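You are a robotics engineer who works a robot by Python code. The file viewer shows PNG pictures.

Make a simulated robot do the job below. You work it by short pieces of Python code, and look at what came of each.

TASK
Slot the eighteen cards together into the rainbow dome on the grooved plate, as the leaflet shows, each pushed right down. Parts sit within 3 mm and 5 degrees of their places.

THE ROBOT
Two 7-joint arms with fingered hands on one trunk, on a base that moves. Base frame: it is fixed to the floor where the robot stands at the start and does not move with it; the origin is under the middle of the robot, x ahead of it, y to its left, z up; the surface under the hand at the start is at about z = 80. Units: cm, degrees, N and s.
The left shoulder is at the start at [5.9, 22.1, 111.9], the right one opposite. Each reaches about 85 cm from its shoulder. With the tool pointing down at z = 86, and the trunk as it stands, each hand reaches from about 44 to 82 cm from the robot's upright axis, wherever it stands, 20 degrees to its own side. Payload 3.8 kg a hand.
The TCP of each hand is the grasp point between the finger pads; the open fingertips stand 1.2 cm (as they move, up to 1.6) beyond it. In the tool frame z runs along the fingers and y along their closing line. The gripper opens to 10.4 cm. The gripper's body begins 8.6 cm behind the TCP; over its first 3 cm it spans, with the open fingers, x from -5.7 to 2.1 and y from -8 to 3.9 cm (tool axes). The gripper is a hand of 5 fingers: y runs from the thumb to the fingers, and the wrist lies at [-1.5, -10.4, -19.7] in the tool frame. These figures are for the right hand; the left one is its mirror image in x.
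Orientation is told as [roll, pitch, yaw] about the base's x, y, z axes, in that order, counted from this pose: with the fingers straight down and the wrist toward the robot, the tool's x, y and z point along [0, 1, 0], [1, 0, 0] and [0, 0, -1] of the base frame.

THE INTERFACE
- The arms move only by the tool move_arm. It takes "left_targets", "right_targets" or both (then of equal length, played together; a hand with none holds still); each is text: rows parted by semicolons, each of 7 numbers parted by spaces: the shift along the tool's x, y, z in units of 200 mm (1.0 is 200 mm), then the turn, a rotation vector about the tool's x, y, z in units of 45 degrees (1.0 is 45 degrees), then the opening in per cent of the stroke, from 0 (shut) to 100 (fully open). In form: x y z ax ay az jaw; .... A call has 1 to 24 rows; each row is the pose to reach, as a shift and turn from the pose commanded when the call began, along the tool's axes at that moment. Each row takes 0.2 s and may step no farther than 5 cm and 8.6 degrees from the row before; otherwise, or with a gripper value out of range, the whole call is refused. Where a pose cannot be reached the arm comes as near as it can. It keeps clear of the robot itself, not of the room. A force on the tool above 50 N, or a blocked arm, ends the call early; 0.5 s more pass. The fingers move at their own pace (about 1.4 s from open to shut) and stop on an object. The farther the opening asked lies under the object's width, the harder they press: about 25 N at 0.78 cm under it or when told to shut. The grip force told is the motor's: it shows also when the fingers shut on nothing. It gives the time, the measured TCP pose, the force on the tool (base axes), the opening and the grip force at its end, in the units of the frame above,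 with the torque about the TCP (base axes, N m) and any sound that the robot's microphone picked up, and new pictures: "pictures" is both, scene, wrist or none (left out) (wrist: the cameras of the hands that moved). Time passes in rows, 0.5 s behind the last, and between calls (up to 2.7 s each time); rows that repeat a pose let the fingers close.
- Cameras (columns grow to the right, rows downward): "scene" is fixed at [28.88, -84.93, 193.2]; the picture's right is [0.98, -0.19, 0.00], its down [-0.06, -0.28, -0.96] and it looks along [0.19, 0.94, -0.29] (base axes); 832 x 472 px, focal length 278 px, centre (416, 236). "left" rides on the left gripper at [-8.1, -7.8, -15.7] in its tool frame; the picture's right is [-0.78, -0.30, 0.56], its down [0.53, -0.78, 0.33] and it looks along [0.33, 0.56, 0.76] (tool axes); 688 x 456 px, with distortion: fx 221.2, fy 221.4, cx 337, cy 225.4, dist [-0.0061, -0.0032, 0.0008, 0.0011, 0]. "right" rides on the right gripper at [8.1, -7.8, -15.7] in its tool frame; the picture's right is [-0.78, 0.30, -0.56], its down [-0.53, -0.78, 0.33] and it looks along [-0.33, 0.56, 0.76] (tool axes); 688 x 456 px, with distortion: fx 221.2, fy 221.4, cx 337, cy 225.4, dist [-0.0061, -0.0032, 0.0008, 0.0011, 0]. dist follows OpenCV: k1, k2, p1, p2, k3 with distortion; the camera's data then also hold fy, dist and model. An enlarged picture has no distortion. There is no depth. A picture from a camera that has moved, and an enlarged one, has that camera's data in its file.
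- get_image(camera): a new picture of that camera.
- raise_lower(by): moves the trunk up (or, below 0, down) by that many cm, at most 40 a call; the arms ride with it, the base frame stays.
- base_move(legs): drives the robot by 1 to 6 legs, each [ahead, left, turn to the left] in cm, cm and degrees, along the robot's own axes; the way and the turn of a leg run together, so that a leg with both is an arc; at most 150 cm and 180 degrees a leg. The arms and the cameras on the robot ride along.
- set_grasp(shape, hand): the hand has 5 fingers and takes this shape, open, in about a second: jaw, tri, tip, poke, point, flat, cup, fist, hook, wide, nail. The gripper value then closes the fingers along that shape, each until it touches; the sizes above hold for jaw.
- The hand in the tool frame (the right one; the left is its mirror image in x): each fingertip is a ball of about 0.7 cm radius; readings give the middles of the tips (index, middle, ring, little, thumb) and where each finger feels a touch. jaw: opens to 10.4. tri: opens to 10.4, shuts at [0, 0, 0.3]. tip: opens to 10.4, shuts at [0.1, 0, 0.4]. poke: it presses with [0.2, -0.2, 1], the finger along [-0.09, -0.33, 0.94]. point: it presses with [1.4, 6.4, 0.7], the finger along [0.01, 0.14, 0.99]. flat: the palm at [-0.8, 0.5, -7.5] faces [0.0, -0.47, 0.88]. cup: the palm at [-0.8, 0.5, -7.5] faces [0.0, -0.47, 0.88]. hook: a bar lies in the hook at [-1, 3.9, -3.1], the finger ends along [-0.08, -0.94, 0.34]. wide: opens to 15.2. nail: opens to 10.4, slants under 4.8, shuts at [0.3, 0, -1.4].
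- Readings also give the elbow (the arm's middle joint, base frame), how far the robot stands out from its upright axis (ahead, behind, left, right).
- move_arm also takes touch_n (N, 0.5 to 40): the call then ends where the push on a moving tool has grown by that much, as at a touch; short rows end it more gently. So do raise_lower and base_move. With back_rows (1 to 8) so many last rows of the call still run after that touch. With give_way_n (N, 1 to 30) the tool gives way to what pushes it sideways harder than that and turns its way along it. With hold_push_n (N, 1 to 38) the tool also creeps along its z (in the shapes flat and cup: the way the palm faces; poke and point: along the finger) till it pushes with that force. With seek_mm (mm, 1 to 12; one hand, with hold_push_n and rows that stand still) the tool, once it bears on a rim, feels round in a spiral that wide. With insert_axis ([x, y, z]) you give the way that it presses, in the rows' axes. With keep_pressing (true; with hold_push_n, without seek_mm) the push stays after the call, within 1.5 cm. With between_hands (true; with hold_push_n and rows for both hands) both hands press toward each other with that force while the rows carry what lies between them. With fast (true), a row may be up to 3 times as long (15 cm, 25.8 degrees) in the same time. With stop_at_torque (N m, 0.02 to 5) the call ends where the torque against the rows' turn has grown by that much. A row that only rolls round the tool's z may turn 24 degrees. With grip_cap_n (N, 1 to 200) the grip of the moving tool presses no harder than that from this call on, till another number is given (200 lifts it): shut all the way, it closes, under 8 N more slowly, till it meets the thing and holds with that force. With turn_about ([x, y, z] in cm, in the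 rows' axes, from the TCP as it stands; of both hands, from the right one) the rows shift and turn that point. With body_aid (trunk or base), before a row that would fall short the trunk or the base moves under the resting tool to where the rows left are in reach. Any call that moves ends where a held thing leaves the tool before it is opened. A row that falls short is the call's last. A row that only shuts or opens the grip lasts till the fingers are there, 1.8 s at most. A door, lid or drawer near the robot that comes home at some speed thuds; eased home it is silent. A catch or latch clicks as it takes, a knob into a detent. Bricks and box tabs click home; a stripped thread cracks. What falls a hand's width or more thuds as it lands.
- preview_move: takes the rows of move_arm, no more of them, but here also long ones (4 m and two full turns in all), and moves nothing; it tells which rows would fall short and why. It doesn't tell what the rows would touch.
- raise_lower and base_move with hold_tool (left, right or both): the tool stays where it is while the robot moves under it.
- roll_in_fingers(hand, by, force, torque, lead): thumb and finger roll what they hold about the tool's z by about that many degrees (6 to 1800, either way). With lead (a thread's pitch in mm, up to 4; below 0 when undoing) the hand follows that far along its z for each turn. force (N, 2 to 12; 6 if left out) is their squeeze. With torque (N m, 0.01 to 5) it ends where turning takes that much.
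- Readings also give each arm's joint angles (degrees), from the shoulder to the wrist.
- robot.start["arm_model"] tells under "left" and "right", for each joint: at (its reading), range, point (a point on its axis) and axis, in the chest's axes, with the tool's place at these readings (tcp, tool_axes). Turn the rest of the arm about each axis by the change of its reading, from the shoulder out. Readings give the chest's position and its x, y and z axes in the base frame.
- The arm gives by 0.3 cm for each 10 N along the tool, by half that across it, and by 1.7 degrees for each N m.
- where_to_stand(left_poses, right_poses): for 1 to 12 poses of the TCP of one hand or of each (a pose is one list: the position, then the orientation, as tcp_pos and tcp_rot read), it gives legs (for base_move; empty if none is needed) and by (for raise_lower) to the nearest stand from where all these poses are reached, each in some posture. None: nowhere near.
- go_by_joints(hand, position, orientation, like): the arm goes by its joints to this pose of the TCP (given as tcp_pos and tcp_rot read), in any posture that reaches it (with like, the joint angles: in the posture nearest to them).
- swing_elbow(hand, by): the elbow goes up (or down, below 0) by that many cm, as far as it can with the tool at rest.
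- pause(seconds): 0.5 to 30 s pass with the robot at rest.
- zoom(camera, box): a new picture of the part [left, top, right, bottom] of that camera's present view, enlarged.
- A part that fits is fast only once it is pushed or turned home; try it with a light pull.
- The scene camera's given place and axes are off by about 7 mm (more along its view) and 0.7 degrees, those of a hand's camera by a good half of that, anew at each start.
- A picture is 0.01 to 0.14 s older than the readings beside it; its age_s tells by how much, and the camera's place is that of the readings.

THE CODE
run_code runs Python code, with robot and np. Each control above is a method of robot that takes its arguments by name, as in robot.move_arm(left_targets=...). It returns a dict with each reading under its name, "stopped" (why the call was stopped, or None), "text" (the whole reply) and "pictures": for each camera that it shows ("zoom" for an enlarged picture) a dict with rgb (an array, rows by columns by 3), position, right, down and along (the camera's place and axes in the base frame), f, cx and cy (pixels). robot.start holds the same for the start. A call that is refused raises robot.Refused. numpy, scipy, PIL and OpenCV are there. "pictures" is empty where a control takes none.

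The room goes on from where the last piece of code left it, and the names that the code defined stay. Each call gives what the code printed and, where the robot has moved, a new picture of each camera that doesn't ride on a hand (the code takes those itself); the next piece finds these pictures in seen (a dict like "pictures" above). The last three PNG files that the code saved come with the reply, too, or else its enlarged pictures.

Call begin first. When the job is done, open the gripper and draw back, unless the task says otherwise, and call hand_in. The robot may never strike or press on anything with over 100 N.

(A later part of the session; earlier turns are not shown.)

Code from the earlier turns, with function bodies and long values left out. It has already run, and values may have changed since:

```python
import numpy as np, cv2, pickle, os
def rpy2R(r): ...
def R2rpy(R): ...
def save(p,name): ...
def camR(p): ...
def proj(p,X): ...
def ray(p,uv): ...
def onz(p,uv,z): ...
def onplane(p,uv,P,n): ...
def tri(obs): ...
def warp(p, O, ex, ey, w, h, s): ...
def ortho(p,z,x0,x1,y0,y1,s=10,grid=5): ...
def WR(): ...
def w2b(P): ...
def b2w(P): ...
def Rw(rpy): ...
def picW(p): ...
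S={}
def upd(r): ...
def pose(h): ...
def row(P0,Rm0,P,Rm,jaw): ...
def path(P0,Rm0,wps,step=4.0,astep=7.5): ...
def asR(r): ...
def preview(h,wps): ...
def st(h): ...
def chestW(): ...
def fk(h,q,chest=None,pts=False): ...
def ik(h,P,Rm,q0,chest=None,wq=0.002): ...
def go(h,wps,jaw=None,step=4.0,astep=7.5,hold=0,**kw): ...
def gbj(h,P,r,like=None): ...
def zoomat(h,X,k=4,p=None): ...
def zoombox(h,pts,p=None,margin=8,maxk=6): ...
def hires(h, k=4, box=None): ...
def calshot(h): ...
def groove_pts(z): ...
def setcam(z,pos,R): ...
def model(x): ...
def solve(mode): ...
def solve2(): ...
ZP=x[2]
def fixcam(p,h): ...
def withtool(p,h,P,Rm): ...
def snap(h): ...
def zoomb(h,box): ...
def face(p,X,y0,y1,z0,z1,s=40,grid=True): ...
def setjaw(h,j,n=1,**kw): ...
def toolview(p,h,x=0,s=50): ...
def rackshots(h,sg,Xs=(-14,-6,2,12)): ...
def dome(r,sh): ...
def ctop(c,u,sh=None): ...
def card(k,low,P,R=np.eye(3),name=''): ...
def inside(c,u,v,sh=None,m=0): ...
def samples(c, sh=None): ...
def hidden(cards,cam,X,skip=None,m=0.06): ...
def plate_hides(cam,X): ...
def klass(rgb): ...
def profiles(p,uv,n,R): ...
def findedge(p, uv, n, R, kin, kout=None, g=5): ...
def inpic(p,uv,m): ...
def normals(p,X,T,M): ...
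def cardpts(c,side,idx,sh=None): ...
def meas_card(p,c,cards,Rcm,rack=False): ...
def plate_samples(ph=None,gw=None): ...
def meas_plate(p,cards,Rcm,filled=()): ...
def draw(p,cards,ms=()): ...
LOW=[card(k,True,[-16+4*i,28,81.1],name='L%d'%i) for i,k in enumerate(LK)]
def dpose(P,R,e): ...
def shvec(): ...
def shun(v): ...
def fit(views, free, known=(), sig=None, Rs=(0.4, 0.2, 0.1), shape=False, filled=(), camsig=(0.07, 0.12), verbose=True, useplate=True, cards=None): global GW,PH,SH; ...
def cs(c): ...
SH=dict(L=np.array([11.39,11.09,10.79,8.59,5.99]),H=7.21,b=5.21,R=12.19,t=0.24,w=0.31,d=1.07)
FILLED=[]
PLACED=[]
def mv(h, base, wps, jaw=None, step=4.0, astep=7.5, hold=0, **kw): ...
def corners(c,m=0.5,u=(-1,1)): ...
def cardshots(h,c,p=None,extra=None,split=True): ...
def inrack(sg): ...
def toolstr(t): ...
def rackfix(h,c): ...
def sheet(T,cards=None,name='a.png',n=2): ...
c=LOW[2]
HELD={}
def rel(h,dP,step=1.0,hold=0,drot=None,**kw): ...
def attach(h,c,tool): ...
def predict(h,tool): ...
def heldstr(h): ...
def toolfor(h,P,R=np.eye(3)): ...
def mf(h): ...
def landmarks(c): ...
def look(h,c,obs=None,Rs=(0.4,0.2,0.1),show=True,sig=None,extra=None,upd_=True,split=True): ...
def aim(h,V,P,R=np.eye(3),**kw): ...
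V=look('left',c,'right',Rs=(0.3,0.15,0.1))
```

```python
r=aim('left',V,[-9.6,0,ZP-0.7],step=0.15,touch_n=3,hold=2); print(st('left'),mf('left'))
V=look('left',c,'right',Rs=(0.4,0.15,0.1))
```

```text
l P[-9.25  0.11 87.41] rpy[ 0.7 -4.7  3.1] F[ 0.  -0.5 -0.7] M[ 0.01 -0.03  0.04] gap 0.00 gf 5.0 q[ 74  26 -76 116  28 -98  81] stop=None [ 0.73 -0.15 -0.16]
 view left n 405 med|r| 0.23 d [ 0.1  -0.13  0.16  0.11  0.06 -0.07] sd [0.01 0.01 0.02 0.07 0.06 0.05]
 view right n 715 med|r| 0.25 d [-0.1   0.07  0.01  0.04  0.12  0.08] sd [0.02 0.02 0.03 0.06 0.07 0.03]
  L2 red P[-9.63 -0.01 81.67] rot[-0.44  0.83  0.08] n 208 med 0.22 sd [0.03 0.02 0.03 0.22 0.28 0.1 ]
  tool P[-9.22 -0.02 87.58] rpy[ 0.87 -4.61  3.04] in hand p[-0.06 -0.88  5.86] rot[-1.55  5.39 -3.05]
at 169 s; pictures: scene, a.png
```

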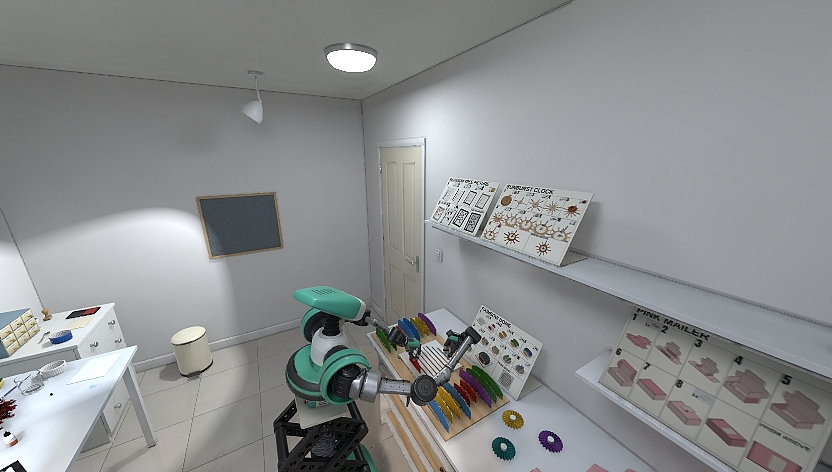

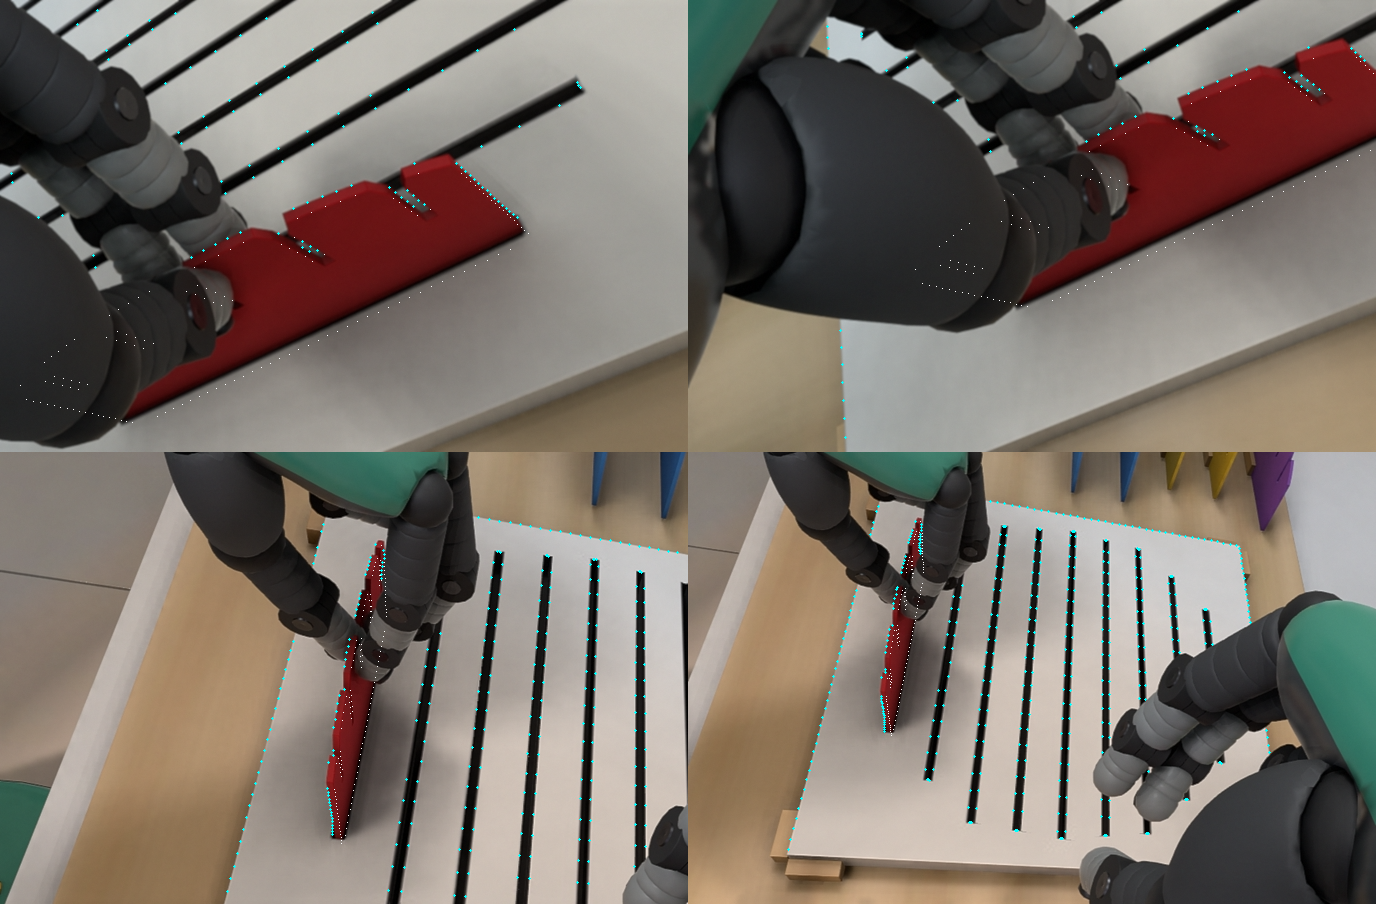

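```python
r=rel('left',[0,0,-0.5],step=0.05,touch_n=3,hold=2); print(r['text'][:600]); print(st('left'),mf('left'))
upd(robot.pause(seconds=0.7)); print(mf('left'))
V=look('left',c,'right',Rs=(0.4,0.15,0.1))
```

```text
time_s: 171.4
left_tcp_pos: [52.58, 38.61, 87.02]
left_tcp_rot: [0.7, -4.7, 22.8]
left_contact_force: [-0.4, 0.9, 1.3]
left_mean force: [-0.33, -0.23, 0.84]
left_moment: [-0.01, 0.01, 0.01]
left_finger_gap: 0.0
left_grasp_force: 3.6
left_shape: tri
left_fingertips: [[-0.85, 0.3, 0.43], [0.89, 0.39, 0.45], [2.53, -0.56, -6.27], [3.71, -0.57, -6.77], [-0.03, -0.67, 0.21]]
left_touch: [[-0.83, -0.32, 0.3], [0.86, -0.12, 0.21], -, -, [-0.04, -0.41, 0.08]]
left_joint angles: [74.0, 26.4, -76.6, 116.4, 27.5, -97.8, 81.1]
left_elbow: [25.37, 63.46, 100.79]
right_tcp_pos: [66.86, 26.73, 96.99]
right_t
l P[-9.34  0.11 87.02] rpy[ 0.7 -4.7  3.1] F[-0.1  1.   1.3] M[-0.01  0.01  0.01] gap 0.00 gf 3.6 q[ 74  26 -77 116  28 -98  81] stop=None [-0.39 -0.11  0.84]
[-0.03  0.4   0.94]
 view left n 380 med|r| 0.18 d [ 0.09 -0.07  0.15  0.11  0.11 -0.03] sd [0.01 0.01 0.02 0.07 0.06 0.05]
 view right n 722 med|r| 0.24 d [-0.1   0.07  0.02  0.03  0.11  0.08] sd [0.02 0.02 0.03 0.06 0.07 0.03]
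  L2 red P[-9.65 -0.02 81.43] rot[-0.24  0.24 -0.06] n 208 med 0.20 sd [0.02 0.02 0.03 0.23 0.25 0.09]
  tool P[-9.27 -0.02 87.23] rpy[ 0.84 -4.63  3.07] in hand p[-0.06 -0.84  5.75] rot[-1.33  4.81 -3.21]
at 172 s; pictures: scene, a.png
```

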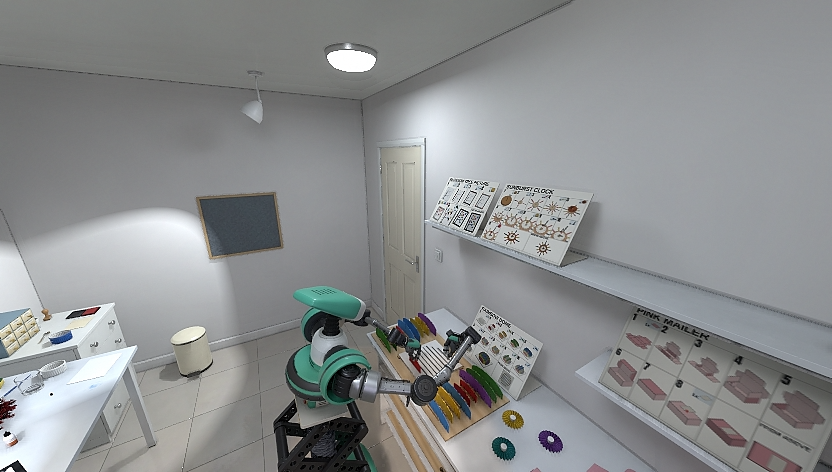

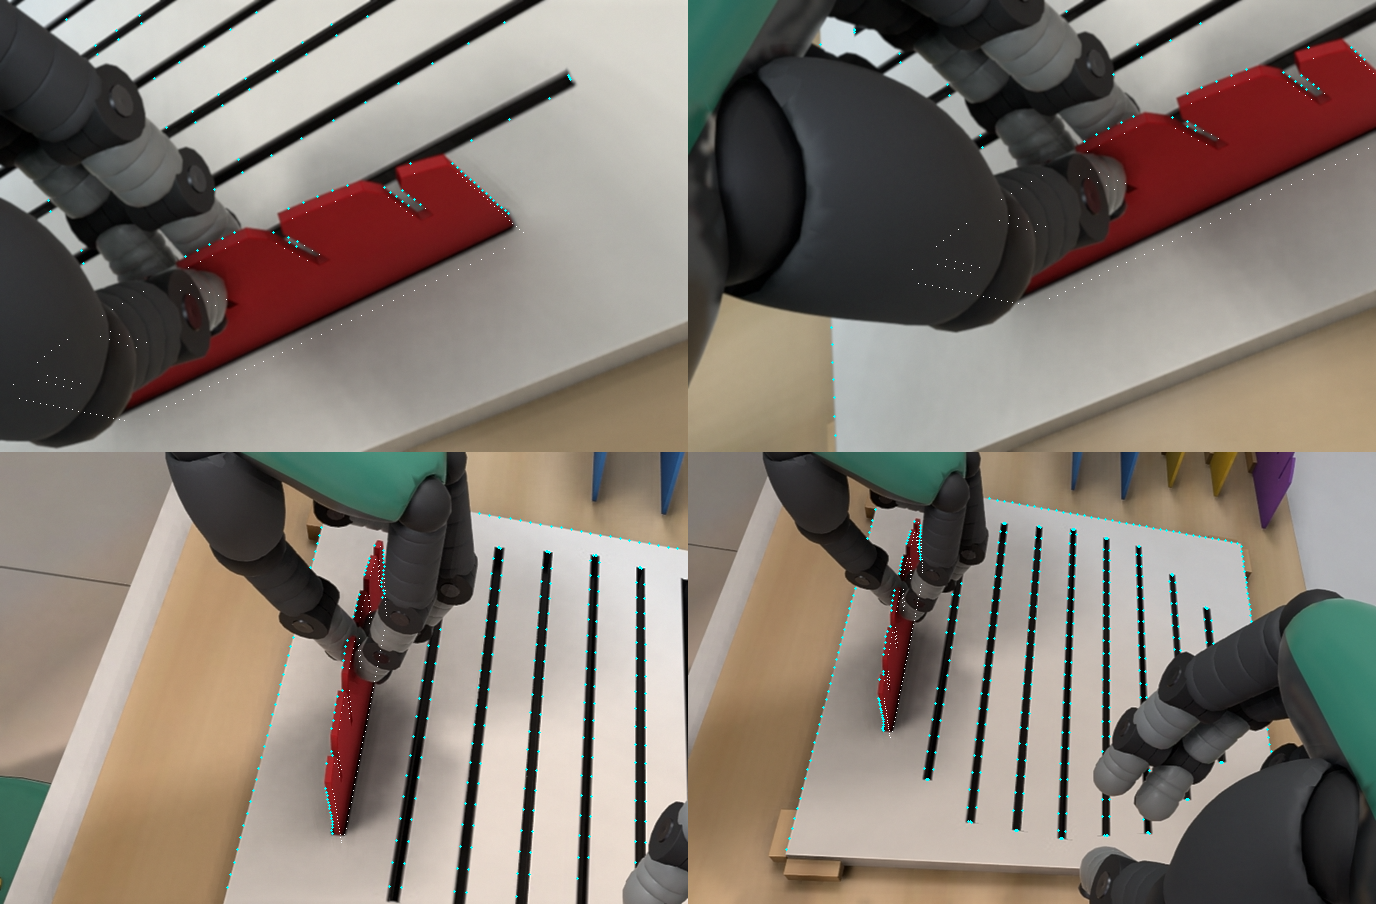

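```python
r=rel('left',[0,0,-0.2],step=0.05,touch_n=4,hold=3); print(st('left'),mf('left'),[l for l in r['text'].split('\n') if 'sound' in l or 'heard' in l])
V=look('left',c,'right',Rs=(0.3,0.1),show=False)
setjaw('left',10,2); print(st('left'),S['left_fingertips']); HELD.pop('left')
rel('left',[0,0,3],step=1); FILLED.append(0)
V=look('left',c,'right',Rs=(0.4,0.15,0.1))
```

```text
l P[-9.29  0.1  86.97] rpy[ 0.7 -4.8  3.1] F[-0.2  0.6  3.5] M[-0.01  0.03  0.02] gap 0.00 gf 5.2 q[ 74  26 -77 116  27 -98  81] stop=None [-0.08  0.53  2.96] []
 view left n 380 med|r| 0.22 d [ 0.04 -0.11  0.11  0.11  0.13 -0.01] sd [0.01 0.01 0.02 0.07 0.06 0.05]
 view right n 722 med|r| 0.25 d [-0.11  0.07  0.02  0.03  0.1   0.08] sd [0.02 0.02 0.03 0.06 0.07 0.03]
  L2 red P[-9.66 -0.02 81.44] rot[-0.21  1.22 -0.03] n 213 med 0.25 sd [0.03 0.02 0.03 0.24 0.26 0.09]
  tool P[-9.23 -0.03 87.18] rpy[ 0.82 -4.65  3.06] in hand p[-0.05 -0.89  5.69] rot[-1.28  5.81 -3.19]
l P[-9.32  0.02 87.  ] rpy[ 0.7 -4.7  3. ] F[ 0.3  0.4 -0.6] M[0.01 0.02 0.  ] gap 1.23 gf 0.1 q[ 75  27 -78 116  28 -97  82] stop=None [[-0.85, 1.24, 0.37], [0.83, 1.23, 0.29], [2.49, -0.67, -5.56], [3.65, -0.71, -6.2], [0.06, -1.25, 0.23]]
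 view left n 463 med|r| 0.21 d [ 0.08 -0.05  0.08  0.17  0.09 -0.04] sd [0.01 0.02 0.02 0.07 0.06 0.05]
 view right n 739 med|r| 0.22 d [-0.11  0.08  0.02  0.04  0.14  0.05] sd [0.02 0.02 0.03 0.06 0.06 0.03]
  L2 red P[-9.6  -0.01 81.43] rot[-0.34  0.17 -0.02] n 203 med 0.13 sd [0.02 0.02 0.03 0.24 0.21 0.08]
at 177 s; pictures: scene, a.png
```

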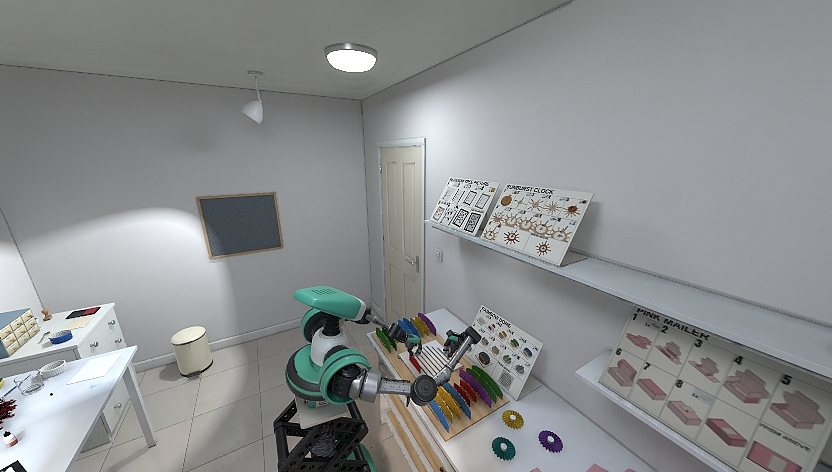

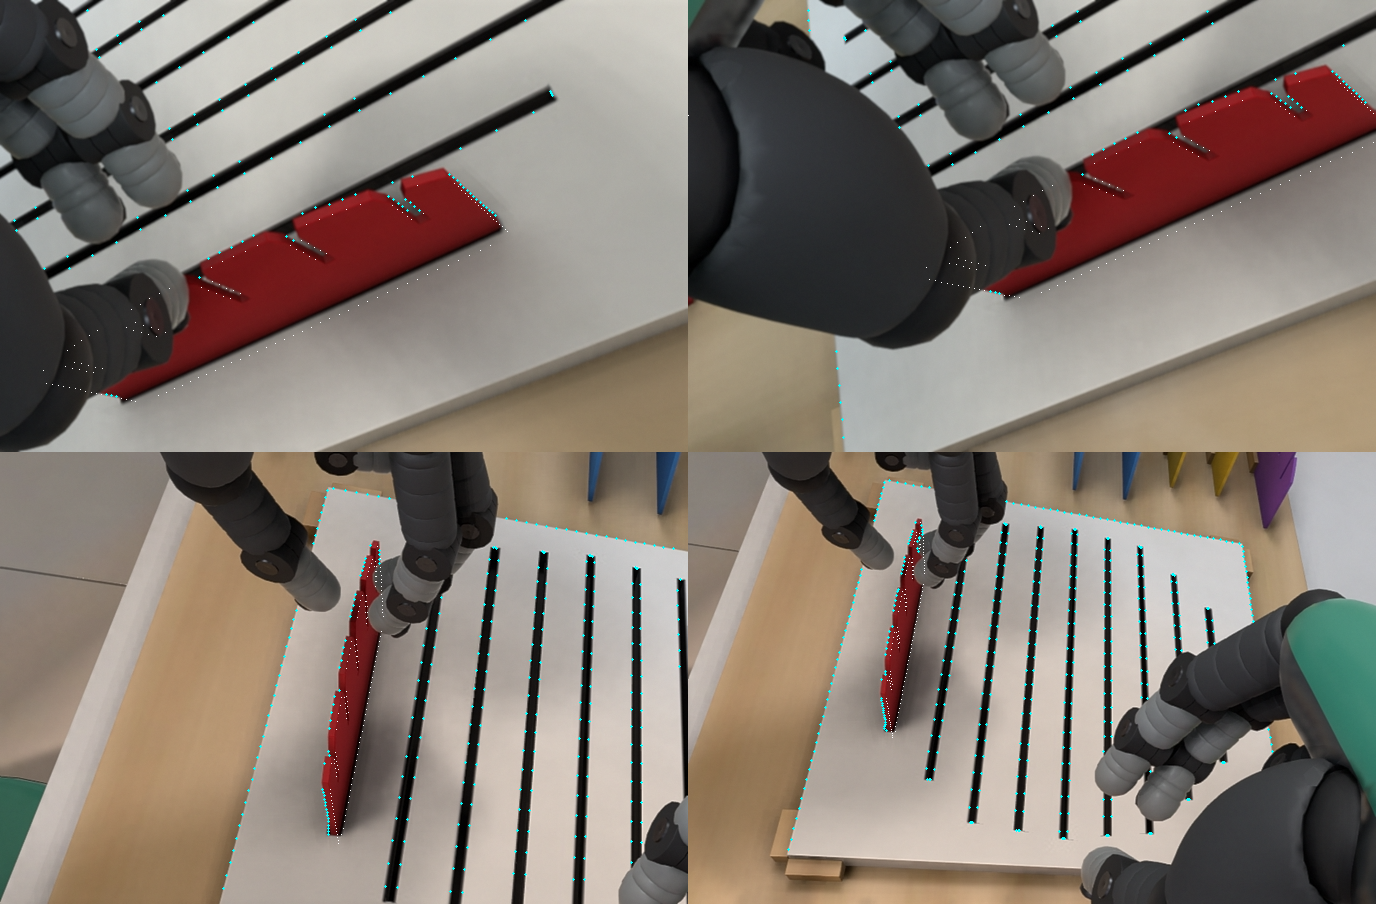

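```python
PLACED.append(c); ZB=81.43
lib12=r'''
def hover(h,c,pitch=-5,dx=0.1,du=0.0,jaw=9):
    top=c['P'][2]+ctop(c,du); X,Y=c['P'][0]+dx,c['P'][1]+du
    P,Rm=pose(h); zt=max(P[2],93.5)
    go(h,[([P[0],P[1],zt],Rm),([X,Y,93.5],[0,pitch,0])],jaw=jaw)
    go(h,[([X,Y,max(top+2.0,91.2)],[0,pitch,0])],hold=1,step=2)
    T=rackfix(h,c); mv(h,T[0]['tool'],[([X,Y,top+1.6],[0,pitch,0])],hold=1,step=1,touch_n=3)
    T=rackfix(h,c); return T
def descend(h,c,T,pitch=-5,dx=0.1,du=0.0,depth=0.3):
    top=c['P'][2]+ctop(c,du); X,Y=c['P'][0]+dx,c['P'][1]+du
    r=mv(h,T[0]['tool'],[([X,Y,top-depth],[0,pitch,0])],step=0.4,hold=2,touch_n=2.5); print(st(h),mf(h),S.get(h+'_touch'))
    return rackfix(h,c),r['stopped']
def grip(h,c,T,cap=5,obs=None):
    r=setjaw(h,0,4,grip_cap_n=cap); print(st(h),mf(h),S[h+'_fingertips'],S.get(h+'_touch'))
    attach(h,c,T[0]['tool'])
    rel(h,[0,0,2.0],step=0.3,hold=3); print(st(h),mf(h))
    p=snap(h); predict(h,p['tool']); V=[cardshots(h,c,p,split=c['k']<4)]
    if obs: V.append(cardshots(obs,c,split=False))
    fit(V,[c],known=inrack(np.sign(c['P'][1])),Rs=(0.6,0.3,0.12),filled=FILLED); attach(h,c,V[0][0]['tool']); print(heldstr(h))
    sheet(sum(V,[]),[c]); return V
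'''
open('lib12.py','w').write(lib12); exec(lib12)
c=LOW[3]
T=hover('left',c,pitch=-10,dx=0.0)
T,stp=descend('left',c,T,pitch=-10,dx=0.0,depth=0.25)
sheet(T+[zoomat('right',[-4,28,87],6)],[])
```

```text
tool P[-4.28 27.91 91.15] rpy[  0.14 -10.08  -0.04]
tool P[-4.07 27.82 89.02] rpy[  0.17 -10.    -0.1 ]
l P[-3.99 28.18 86.96] rpy[-0.4 -9.8 -0.1] F[ 0.3  0.8 -0.2] M[0.   0.01 0.02] gap 0.86 gf 0.0 q[ 61  76 -61 121  40 -55  56] stop=None [-0.25  0.22  0.13] [[-0.83, -0.25, 0.34], [0.86, -0.08, 0.29], None, None, [0.03, -0.29, 0.06]]
tool P[-4.05 27.99 87.05] rpy[-0.35 -9.86 -0.07]
at 183 s; pictures: scene, a.png
```

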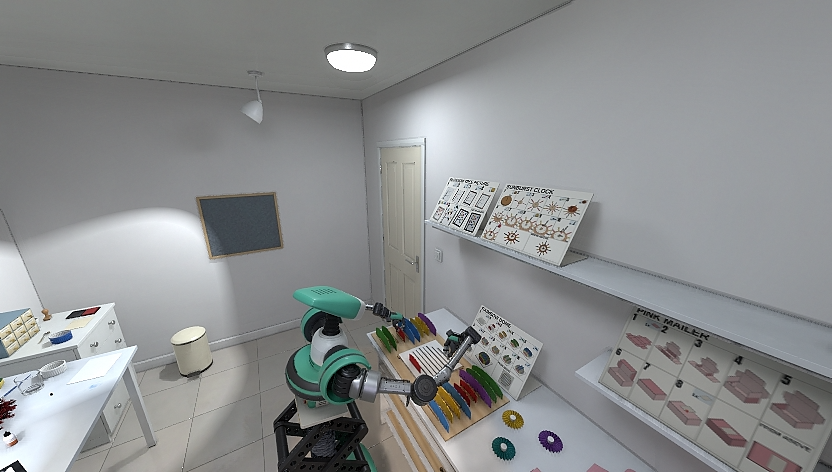

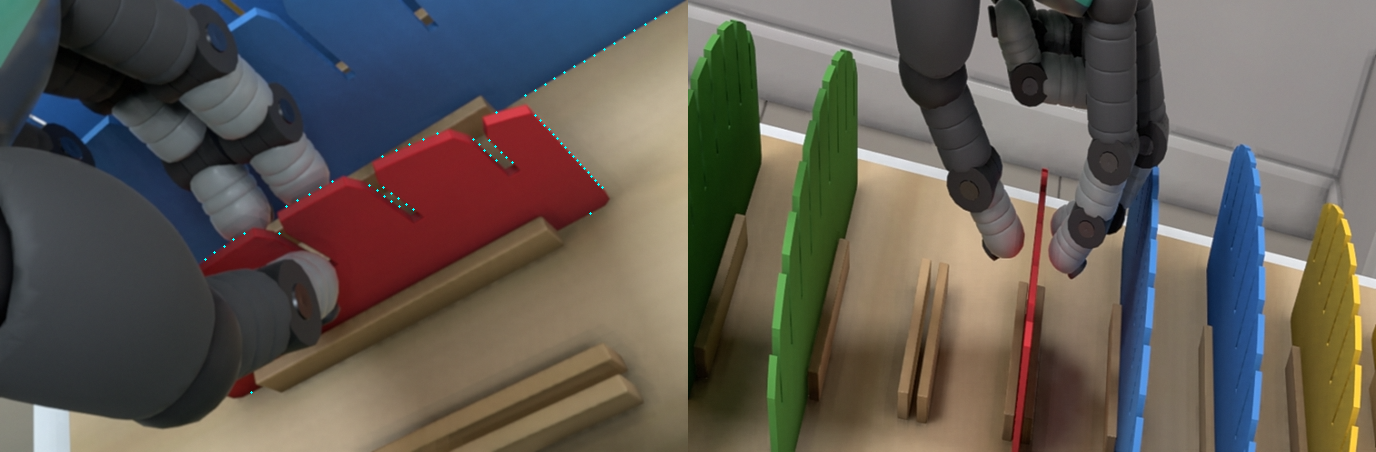

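```python
def upd(r):
    if 'left_tcp_pos' in r or 'right_tcp_pos' in r:
        for k in list(S):
            if k.endswith('_touch') or k.endswith('mean force'): S.pop(k)
    for k,v in r.items():
        if k not in('pictures','text'): S[k]=v
    for l in r['text'].split('\n'):
        if any(w in l.lower() for w in('sound','heard','thud','click','crack')): print('!!',l)
    return r
V=grip('left',c,T,5,'right')
```

```text
l P[-4.   28.17 86.97] rpy[-0.4 -9.8 -0.1] F[ 0.5 -1.   0.1] M[ 0.02 -0.01  0.04] gap 0.00 gf 5.4 q[ 61  76 -61 121  40 -55  56] stop=None [-0.11  0.26  0.33] [[-0.76, 0.72, 0.41], [0.84, 0.69, 0.32], [2.5, -0.68, -6.18], [3.68, -0.83, -6.7], [0.01, -0.76, 0.26]] [[-0.87, 0.25, 0.37], [0.77, 0.08, 0.38], None, None, [-0.04, -0.03, 0.4]]
l P[-4.04 28.09 89.06] rpy[-0.4 -9.8 -0.1] F[-0.3  0.  -0.5] M[ 0.    0.   -0.02] gap 0.00 gf 5.2 q[ 62  77 -59 122  44 -57  55] stop=None [ 0.37  0.13 -0.47]
 view left n 117 med|r| 0.12 d [-0.04 -0.06  0.01  0.03  0.01 -0.06] sd [0.04 0.03 0.05 0.11 0.12 0.11]
 view right n 618 med|r| 0.13 d [-0.11  0.03  0.02  0.06  0.16  0.09] sd [0.02 0.02 0.04 0.05 0.04 0.02]
  L3 red P[-3.86 28.06 83.06] rot[ 0.13 -1.58  1.29] n 95 med 0.12 sd [0.04 0.03 0.06 0.19 0.17 0.15]
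in hand p[ 0.1  -0.79  5.96] rot[0.7  8.17 1.51]
at 186 s; pictures: scene, a.png
```

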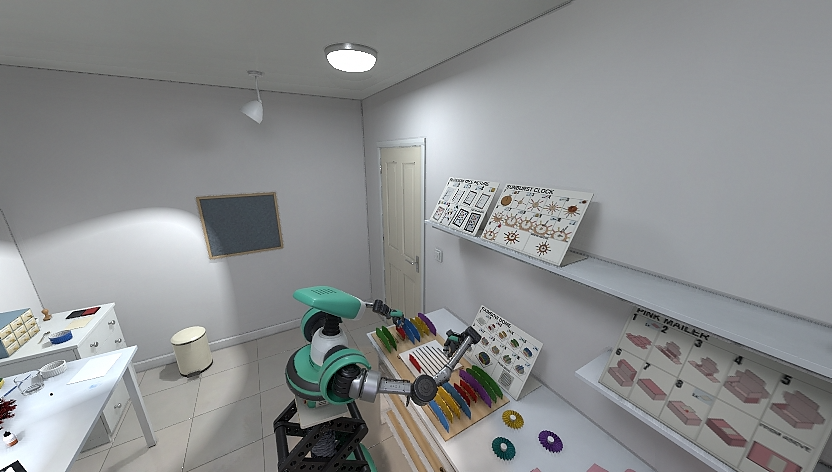

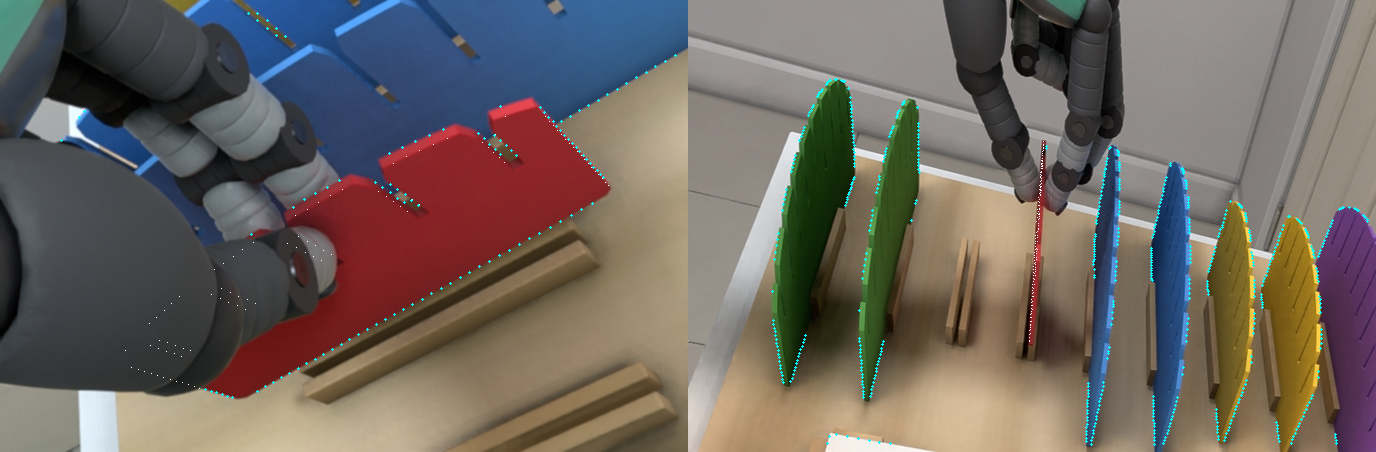

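```python
lib13=r'''
def carry(h,c,P,R=np.eye(3),zc=91.0,zend=None):
    P0=c['P'].copy(); a=toolfor(h,[P0[0],P0[1],zc]); 
    go(h,[a],step=2.0)
    b=toolfor(h,[P[0],P[1],zc],R); e=toolfor(h,P,R)
    t=preview(h,[b,e])
    if 'every row' not in t: print(t.split('\n')[0]); return False
    go(h,[b],step=2.5,astep=6); go(h,[b],hold=1)
    go(h,[e],step=1.0,hold=2,touch_n=3); print(st(h)); return True
def err(c,P,R=np.eye(3)):
    # worst offsets of the bottom corners, across and along
    L=SH['L'][c['k']]; q=np.array([[0,L,0],[0,-L,0]]); d=(q@c['R'].T+c['P']-(q@R.T+P))@R
    return np.abs(d[:,0]).max(),np.abs(d[:,1]).max(),np.abs(d[0,2]-d[1,2])
def align(h,c,V,P,R=np.eye(3),obs=None,tol=(0.05,0.04,0.12),n=4,**kw):
    for i in range(n):
        aim(h,V,P,R); V=look(h,c,obs,Rs=(0.3,0.15,0.1),**kw); e=err(c,np.array(P),R); print('  err',np.round(e,3))
        if all(np.array(e)<tol): break
    return V
'''
open('lib13.py','w').write(lib13); exec(lib13)
go('right',[([4,-19,97],[10,0,40])]); print(st('right'))
if carry('left',c,[9.6,0,ZP+1.2]):
    V=look('left',c,'right',Rs=(0.7,0.3,0.12))
    V=align('left',c,V,[9.6,0,ZP+0.3],obs='right')
```

```text
r P[  3.85 -18.95  96.88] rpy[10.4  0.1 39.8] F[ 0.4  0.6 -0.5] M[ 0.01  0.02 -0.03] gap 1.46 gf 0.2 q[ 78  44 -49  79  86 -76 -10] stop=None
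l P[ 9.43  0.33 89.74] rpy[-0.4 -8.2 -1.6] F[0.2 0.2 0.3] M[-0.04 -0.01  0.  ] gap 0.00 gf 4.7 q[ 82  16 -72  77  33 -72  58] stop=None
 view left n 683 med|r| 0.24 d [ 0.08 -0.01  0.15  0.01  0.03 -0.01] sd [0.01 0.01 0.01 0.06 0.07 0.03]
 view right n 878 med|r| 0.18 d [-0.02  0.04  0.03  0.01  0.03  0.03] sd [0.02 0.02 0.02 0.05 0.05 0.03]
  L3 red P[ 9.72  0.36 83.84] rot[ 0.31 -0.99  0.12] n 395 med 0.15 sd [0.01 0.01 0.03 0.12 0.1  0.07]
  tool P[ 9.53  0.27 89.88] rpy[-0.33 -8.17 -1.67] in hand p[ 0.13 -0.68  6.  ] rot[0.89 7.17 1.84]
 view left n 631 med|r| 0.21 d [0.13 0.03 0.14 0.05 0.01 0.03] sd [0.01 0.01 0.01 0.05 0.07 0.03]
 view right n 844 med|r| 0.18 d [-0.01  0.05  0.03 -0.    0.04  0.02] sd [0.02 0.02 0.02 0.05 0.05 0.03]
  L3 red P[ 9.74 -0.05 82.75] rot[-0.03 -0.1   0.  ] n 390 med 0.15 sd [0.01 0.01 0.03 0.12 0.1  0.07]
  tool P[ 9.63 -0.11 88.81] rpy[-0.58 -7.52 -1.72] in hand p[ 0.12 -0.69  6.03] rot[0.78 7.4  1.82]
  err [0.138 0.053 0.006]
 view left n 625 med|r| 0.24 d [ 0.01  0.07  0.13  0.04 -0.01  0.06] sd [0.01 0.01 0.01 0.05 0.07 0.03]
 view right n 842 med|r| 0.21 d [-0.02  0.04  0.03 -0.    0.03  0.03] sd [0.02 0.02 0.02 0.05 0.05 0.03]
  L3 red P[ 9.61 -0.04 82.79] rot[-0.04 -0.1   0.08] n 387 med 0.21 sd [0.01 0.01 0.03 0.12 0.1  0.07]
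  tool P[ 9.5  -0.09 88.86] rpy[-0.57 -7.54 -1.67] in hand p[ 0.12 -0.69  6.03] rot[0.76 7.41 1.84]
  err [0.022 0.037 0.009]
at 197 s; pictures: scene, a.png
```

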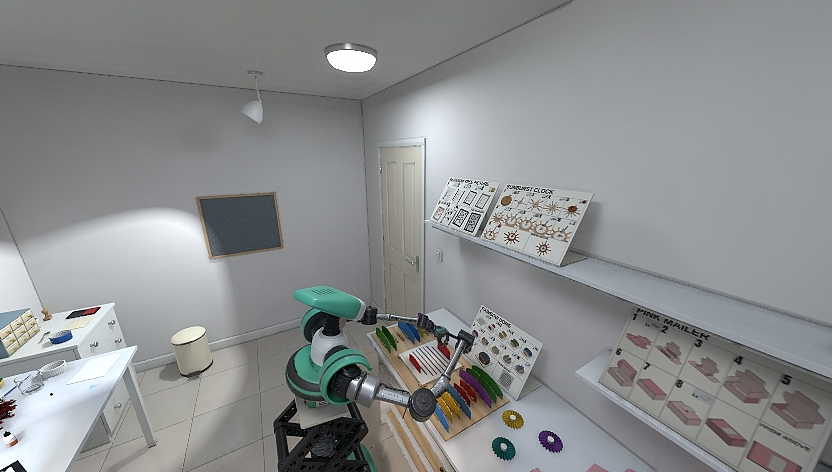

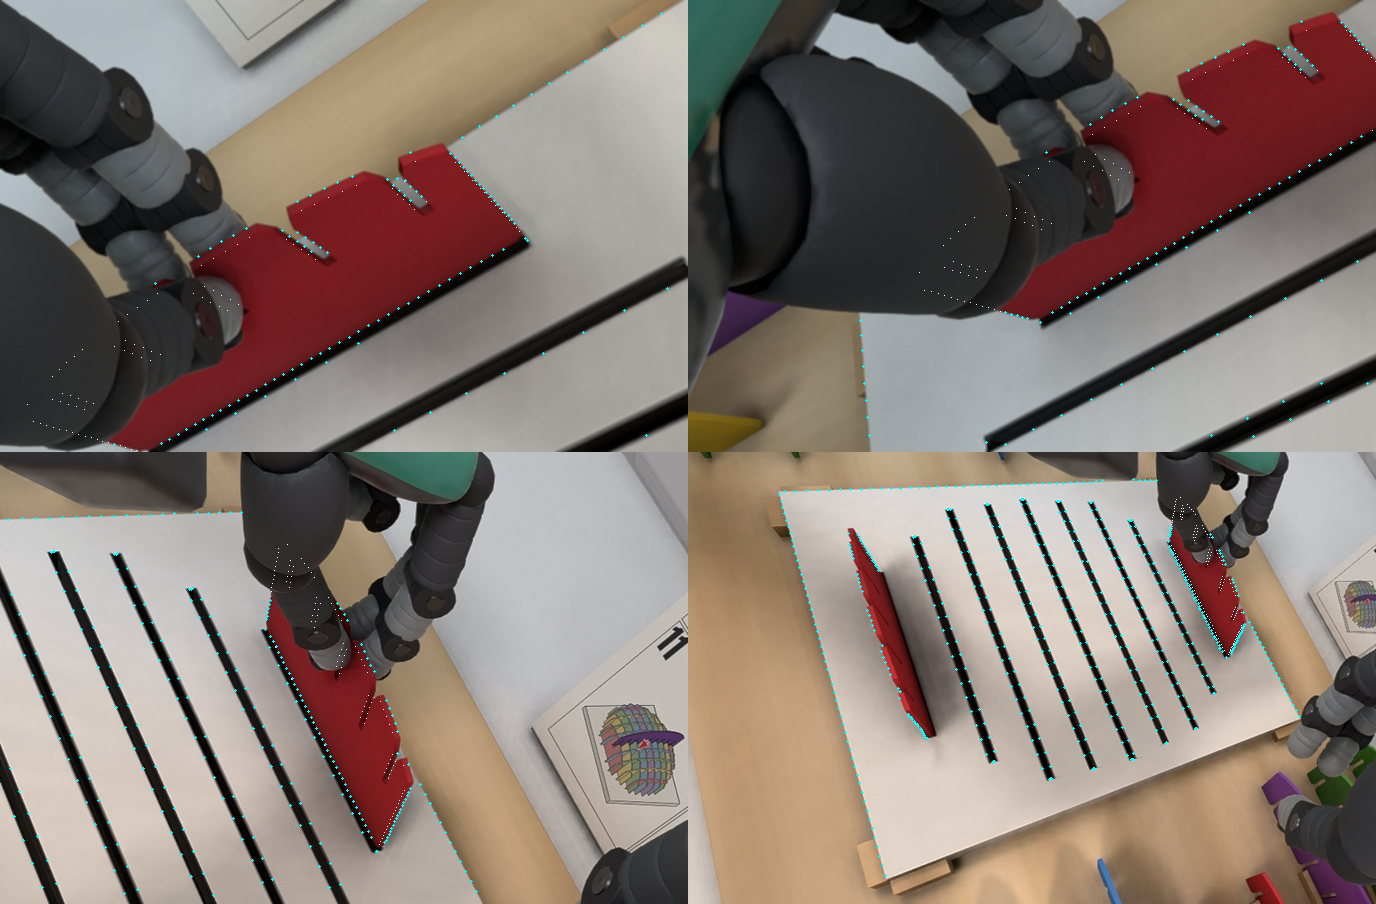

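```python
lib14=r'''
def insert_low(h,c,V,X,obs=None):
    r=aim(h,V,[X,0,ZP-0.6],step=0.12,touch_n=2.5,hold=2); print(st(h),mf(h))
    V=look(h,c,obs,Rs=(0.4,0.15,0.1))
    if r['stopped'] or c['P'][2]>ZP-0.4: print('not in'); return V,False
    r=aim(h,V,[X,0,ZB-0.3],step=0.06,touch_n=3,hold=3); print(st(h),mf(h),S.get(h+'_touch'))
    V=look(h,c,obs,Rs=(0.4,0.15,0.1))
    return V,abs(c['P'][2]-ZB)<0.08
def release(h,c,obs=None,jaw=9,up=3):
    setjaw(h,jaw,2); print(st(h),S.get(h+'_touch')); HELD.pop(h)
    rel(h,[0,0,up],step=0.7,hold=1)
    if c['low']: FILLED.append(int(round(c['P'][0]/2.4))+4)
    V=look(h,c,obs,Rs=(0.4,0.15,0.1)); PLACED.append(c); return V
'''
open('lib14.py','w').write(lib14); exec(lib14)
V,ok=insert_low('left',c,V,9.6,'right')
if ok: V=release('left',c,'right')
```

```text
l P[ 9.14 -0.15 87.92] rpy[-0.7 -7.5 -1.7] F[ 0.7 -0.2 -0.2] M[-0.02 -0.02  0.  ] gap 0.00 gf 4.6 q[ 80  16 -72  76  32 -71  58] stop=None [-0.12  0.25 -0.42]
 view left n 499 med|r| 0.24 d [ 0.14  0.06  0.04  0.06 -0.02  0.06] sd [0.01 0.01 0.01 0.06 0.08 0.03]
 view right n 736 med|r| 0.18 d [-0.03  0.04  0.05  0.    0.01  0.02] sd [0.02 0.02 0.02 0.05 0.05 0.03]
  L3 red P[ 9.63  0.03 81.95] rot[ 0.32 -1.99  0.07] n 191 med 0.20 sd [0.03 0.02 0.06 0.29 0.57 0.14]
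  tool P[ 9.37 -0.06 87.95] rpy[-0.59 -7.51 -1.65] in hand p[ 0.15 -0.53  5.98] rot[1.13 5.5  1.79]
STOP stopped in row 14 (left hand): the force on the tool changed by as much as was asked; the commanded pose now lies on the row's line, as far along as the tool got
l P[ 9.57 -0.14 87.27] rpy[-1.1 -5.2 -2. ] F[-0.7  0.5  1. ] M[ 0.03 -0.01  0.04] gap 0.00 gf 4.5 q[ 81  15 -73  73  35 -70  57] stop=stopped in row 14 (left hand): the force on the tool changed by as much as was asked; the commanded pose now lies on the row's line, as far along as the tool got [-0.69  0.46  1.  ] [[-0.82, 0.12, 0.39], [0.88, -0.03, 0.32], None, None, [-0.03, -0.26, 0.28]]
 view left n 500 med|r| 0.26 d [ 0.02  0.14  0.08  0.01 -0.04  0.08] sd [0.01 0.01 0.01 0.06 0.07 0.03]
 view right n 737 med|r| 0.18 d [-0.01  0.06  0.03 -0.05  0.08  0.09] sd [0.02 0.02 0.02 0.05 0.05 0.03]
  L3 red P[ 9.64  0.   81.47] rot[ 0.   -1.37  0.02] n 172 med 0.17 sd [0.04 0.02 0.07 0.34 0.67 0.15]
  tool P[ 9.58 -0.08 87.32] rpy[-1.1  -5.26 -1.94] in hand p[ 0.19 -0.48  5.83] rot[1.28 3.85 2.03]
l P[ 9.56 -0.16 87.27] rpy[-1.1 -5.5 -2. ] F[-0.6 -0.5  0.4] M[-0.03 -0.01  0.01] gap 0.98 gf 0.1 q[ 81  15 -72  73  35 -70  57] stop=None None
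 view left n 590 med|r| 0.27 d [ 0.    0.1  -0.01 -0.01  0.03  0.05] sd [0.01 0.01 0.01 0.06 0.07 0.03]
 view right n 790 med|r| 0.18 d [-0.01  0.06  0.03  0.01  0.01  0.06] sd [0.02 0.02 0.02 0.05 0.05 0.03]
  L3 red P[ 9.64 -0.01 81.42] rot[-0.24 -0.29 -0.12] n 219 med 0.15 sd [0.03 0.02 0.07 0.31 0.59 0.11]
at 206 s; pictures: scene, a.png
```

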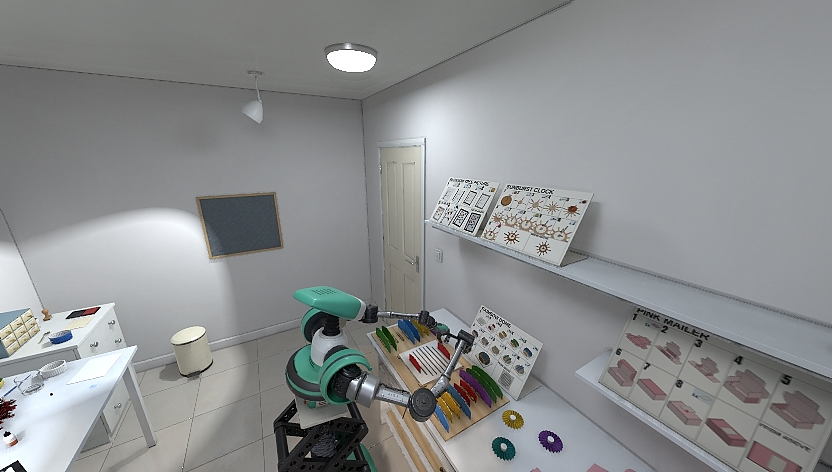

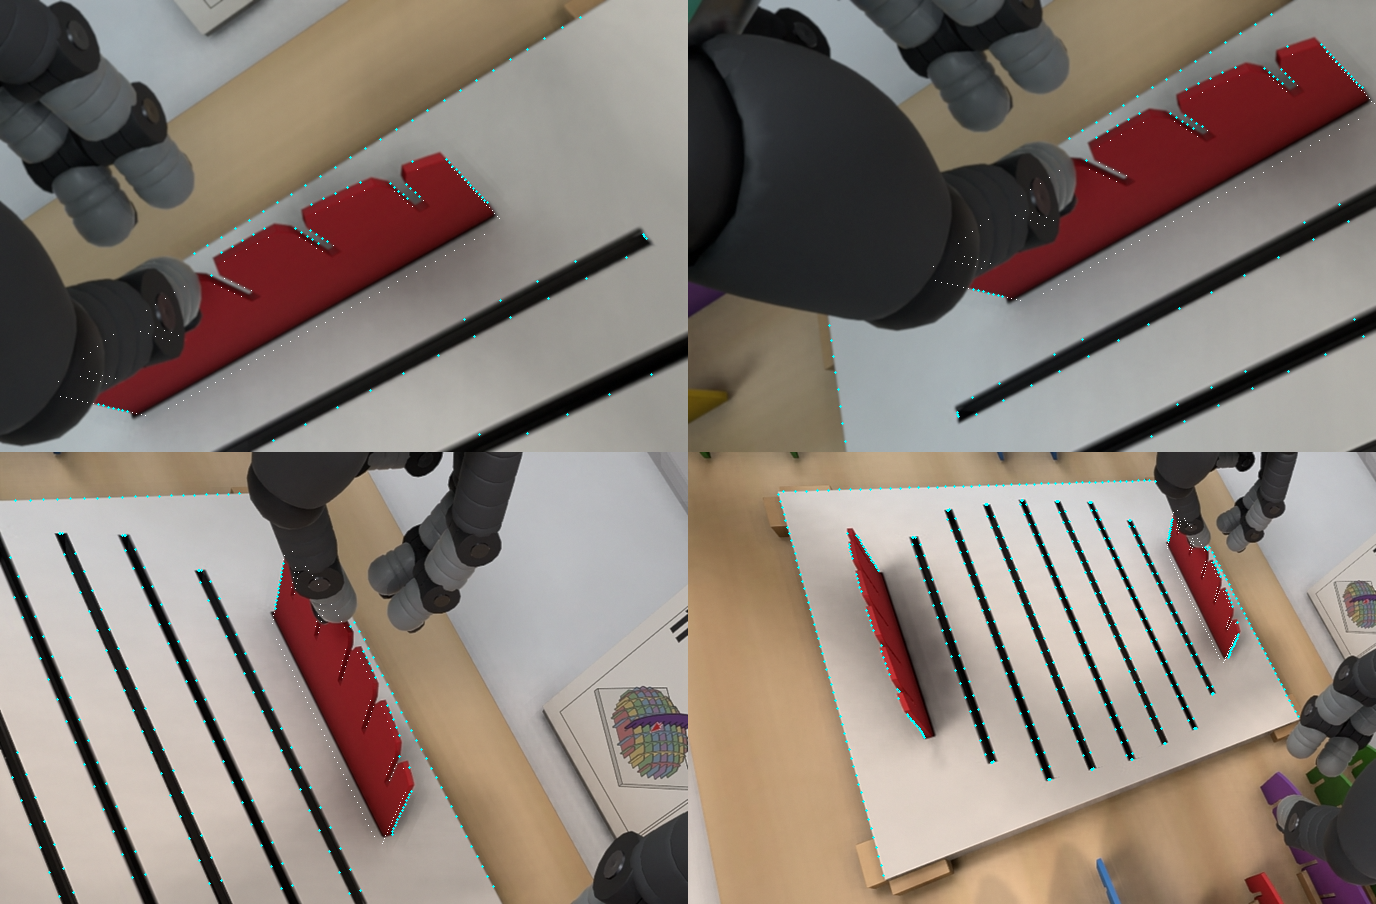

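```python
c['P']=np.array([9.6,0,ZB]); c['R']=np.eye(3); LOW[2]['P']=np.array([-9.6,0,ZB]); LOW[2]['R']=np.eye(3)
lib14=r'''
def down2(h,c,V,X,z,**kw):
    # keep the hand's turn; stand the card upright over the groove and lower it to z
    P,Rm=V[0][0]['tool']; g=(P-c['P'])@c['R']; tgt=np.array([X,0,z])+g
    return mv(h,(P,Rm),[(tgt,Rm)],**kw)
def insert_low(h,c,V,X,obs=None,zfin=None):
    r=aim(h,V,[X,0,ZP-0.55],step=0.12,touch_n=2.5,hold=2); print(st(h)[:150],mf(h))
    V=look(h,c,obs,Rs=(0.4,0.15,0.1))
    if r['stopped'] or c['P'][2]>ZP-0.35: print('not in'); return V,False
    r=down2(h,c,V,X,ZB-0.3 if zfin is None else zfin,step=0.06,touch_n=3,hold=3); print(st(h)[:150],mf(h),S.get(h+'_touch'))
    V=look(h,c,obs,Rs=(0.4,0.15,0.1))
    return V,c['P'][2]<(ZB if zfin is None else zfin)+0.12
def release(h,c,obs=None,jaw=9,up=3):
    setjaw(h,jaw,2); print(st(h)[:150],S.get(h+'_touch')); HELD.pop(h)
    rel(h,[0,0,up],step=0.7,hold=1)
    if c['low']: FILLED.append(int(round(c['P'][0]/2.4))+4)
    V=look(h,c,obs,Rs=(0.4,0.15,0.1)); PLACED.append(c); return V
def fetch(h,c,pitch=-5,dx=0.0,depth=0.25,du=0.0,obs=None):
    T=hover(h,c,pitch,dx,du); T,stp=descend(h,c,T,pitch,dx,du,depth)
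    if stp: sheet(T,[c]); return False
    grip(h,c,T,5,obs); return c['n']>40 and c['med']<0.4 and c['P'][2]>82.5
'''
open('lib14.py','w').write(lib14); exec(lib14)
c=LOW[6]; X=7.2
if fetch('left',c) and carry('left',c,[X,0,ZP+1.2]):
    V=look('left',c,'right',Rs=(0.7,0.3,0.12))
    V=align('left',c,V,[X,0,ZP+0.3],obs='right')
```

```text
tool P[ 7.81 27.95 91.22] rpy[ 0.19 -4.91 -0.11]
tool P[ 8.05 28.   90.13] rpy[ 0.2  -4.92  0.4 ]
l P[ 8.11 28.01 88.23] rpy[ 0.2 -4.9 -0.1] F[-0.3 -0.1 -0.3] M[0.02 0.02 0.01] gap 0.98 gf 0.0 q[ 74  53 -62  89  51 -60  36] stop=None [-0.06  0.25  0.13] None
tool P[ 8.09 28.02 88.19] rpy[ 0.19 -4.91 -0.09]
l P[ 8.1  28.   88.24] rpy[ 0.2 -4.9 -0.1] F[0.4 0.4 0. ] M[ 0.01  0.01 -0.03] gap 0.01 gf 5.2 q[ 74  53 -62  89  51 -60  36] stop=None [ 0.03 -0.05 -0.1 ] [[-0.81, 0.6, 0.41], [0.75, 0.6, 0.48], [2.45, -0.66, -6.22], [3.64, -0.74, -6.78], [-0.08, -0.84, 0.35]] [[-0.92, 0.06, 0.42], [0.79, 0.02, 0.26], None, None, [0.01, -0.15, 0.45]]
l P[ 8.15 28.17 90.33] rpy[ 0.2 -4.9 -0.1] F[-0.4 -0.3 -1.7] M[-0.03  0.01 -0.01] gap 0.01 gf 4.7 q[ 76  53 -62  89  52 -63  36] stop=None [ 0.2  -0.25 -0.33]
 view left n 231 med|r| 0.16 d [-0.11 -0.07 -0.04  0.08 -0.03 -0.02] sd [0.01 0.01 0.02 0.07 0.05 0.03]
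  L6 yellow P[ 8.03 27.71 83.11] rot[-2.61 -0.36 -1.73] n 55 med 0.07 sd [0.04 0.01 0.1  0.22 0.89 0.12]
in hand p[-0.38 -0.65  7.11] rot[-2.99  4.56 -1.64]
l P[ 7.18 -0.01 90.7 ] rpy[ 3.3 -4.7  1.6] F[ 0.5 -0.6 -0.3] M[ 0.02  0.02 -0.01] gap 0.01 gf 5.2 q[ 84  14 -73  78  35 -81  60] stop=None
 view left n 781 med|r| 0.27 d [ 0.04 -0.04  0.21 -0.    0.02  0.01] sd [0.01 0.01 0.01 0.05 0.06 0.03]
 view right n 1013 med|r| 0.21 d [-0.04  0.05  0.05  0.01  0.01  0.06] sd [0.02 0.02 0.02 0.05 0.05 0.03]
  L6 yellow P[ 7.02  0.13 83.66] rot[ 1.26  0.86 -0.86] n 454 med 0.29 sd [0.01 0.01 0.03 0.13 0.09 0.06]
  tool P[ 7.15 -0.04 90.86] rpy[ 3.25 -4.58  1.62] in hand p[-0.23 -0.7   7.17] rot[-2.2   5.29 -2.8 ]
 view left n 770 med|r| 0.24 d [-0.01 -0.05  0.13  0.04  0.06  0.03] sd [0.01 0.01 0.01 0.05 0.06 0.03]
 view right n 999 med|r| 0.21 d [-0.03  0.04  0.03  0.05  0.01  0.06] sd [0.02 0.02 0.02 0.05 0.05 0.03]
  L6 yellow P[ 7.29  0.06 82.92] rot[ 0.06 -0.15 -0.21] n 457 med 0.21 sd [0.01 0.01 0.03 0.13 0.09 0.06]
  tool P[ 7.3   0.04 90.12] rpy[ 2.1  -5.32  2.56] in hand p[-0.24 -0.68  7.17] rot[-2.3   5.05 -2.97]
  err [0.118 0.059 0.019]
 view left n 767 med|r| 0.26 d [-0.04 -0.03  0.14 -0.03  0.04 -0.04] sd [0.01 0.01 0.01 0.05 0.06 0.03]
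 view right n 980 med|r| 0.22 d [-0.04  0.04  0.05  0.02  0.03  0.06] sd [0.02 0.02 0.02 0.05 0.05 0.03]
  L6 yellow P[ 7.24  0.1  82.81] rot[ 0.12 -0.22 -0.26] n 457 med 0.33 sd [0.01 0.01 0.03 0.13 0.09 0.06]
  tool P[ 7.25  0.08 90.  ] rpy[ 2.12 -5.44  2.53] in hand p[-0.24 -0.69  7.16] rot[-2.27  5.1  -2.99]
  err [0.078 0.103 0.035]
 view left n 746 med|r| 0.23 d [ 0.08  0.04  0.13  0.04 -0.01  0.14] sd [0.01 0.01 0.01 0.05 0.06 0.03]
 view right n 967 med|r| 0.22 d [-0.04  0.04  0.04  0.03  0.01  0.05] sd [0.02 0.02 0.02 0.05 0.05 0.03]
  L6 yellow P[ 7.21 -0.03 82.76] rot[-0.36  0.08  0.28] n 462 med 0.31 sd [0.01 0.01 0.03 0.13 0.09 0.06]
  tool P[ 7.25  0.   89.96] rpy[ 1.68 -5.11  3.11] in hand p[-0.24 -0.68  7.17] rot[-2.3   5.1  -2.99]
  err [0.051 0.027 0.109]
 view left n 759 med|r| 0.25 d [ 0.02  0.02  0.05  0.05 -0.    0.07] sd [0.01 0.01 0.01 0.05 0.06 0.03]
 view right n 984 med|r| 0.20 d [-0.04  0.04  0.05  0.02  0.03  0.06] sd [0.02 0.02 0.02 0.05 0.05 0.03]
  L6 yellow P[ 7.23  0.03 82.86] rot[ 0.12 -0.19  0.25] n 460 med 0.23 sd [0.01 0.01 0.03 0.13 0.09 0.06]
  tool P[ 7.25  0.01 90.06] rpy[ 2.13 -5.37  3.03] in hand p[-0.24 -0.68  7.16] rot[-2.28  5.07 -2.98]
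  err [0.069 0.035 0.035]
at 226 s; pictures: scene, a.png
```

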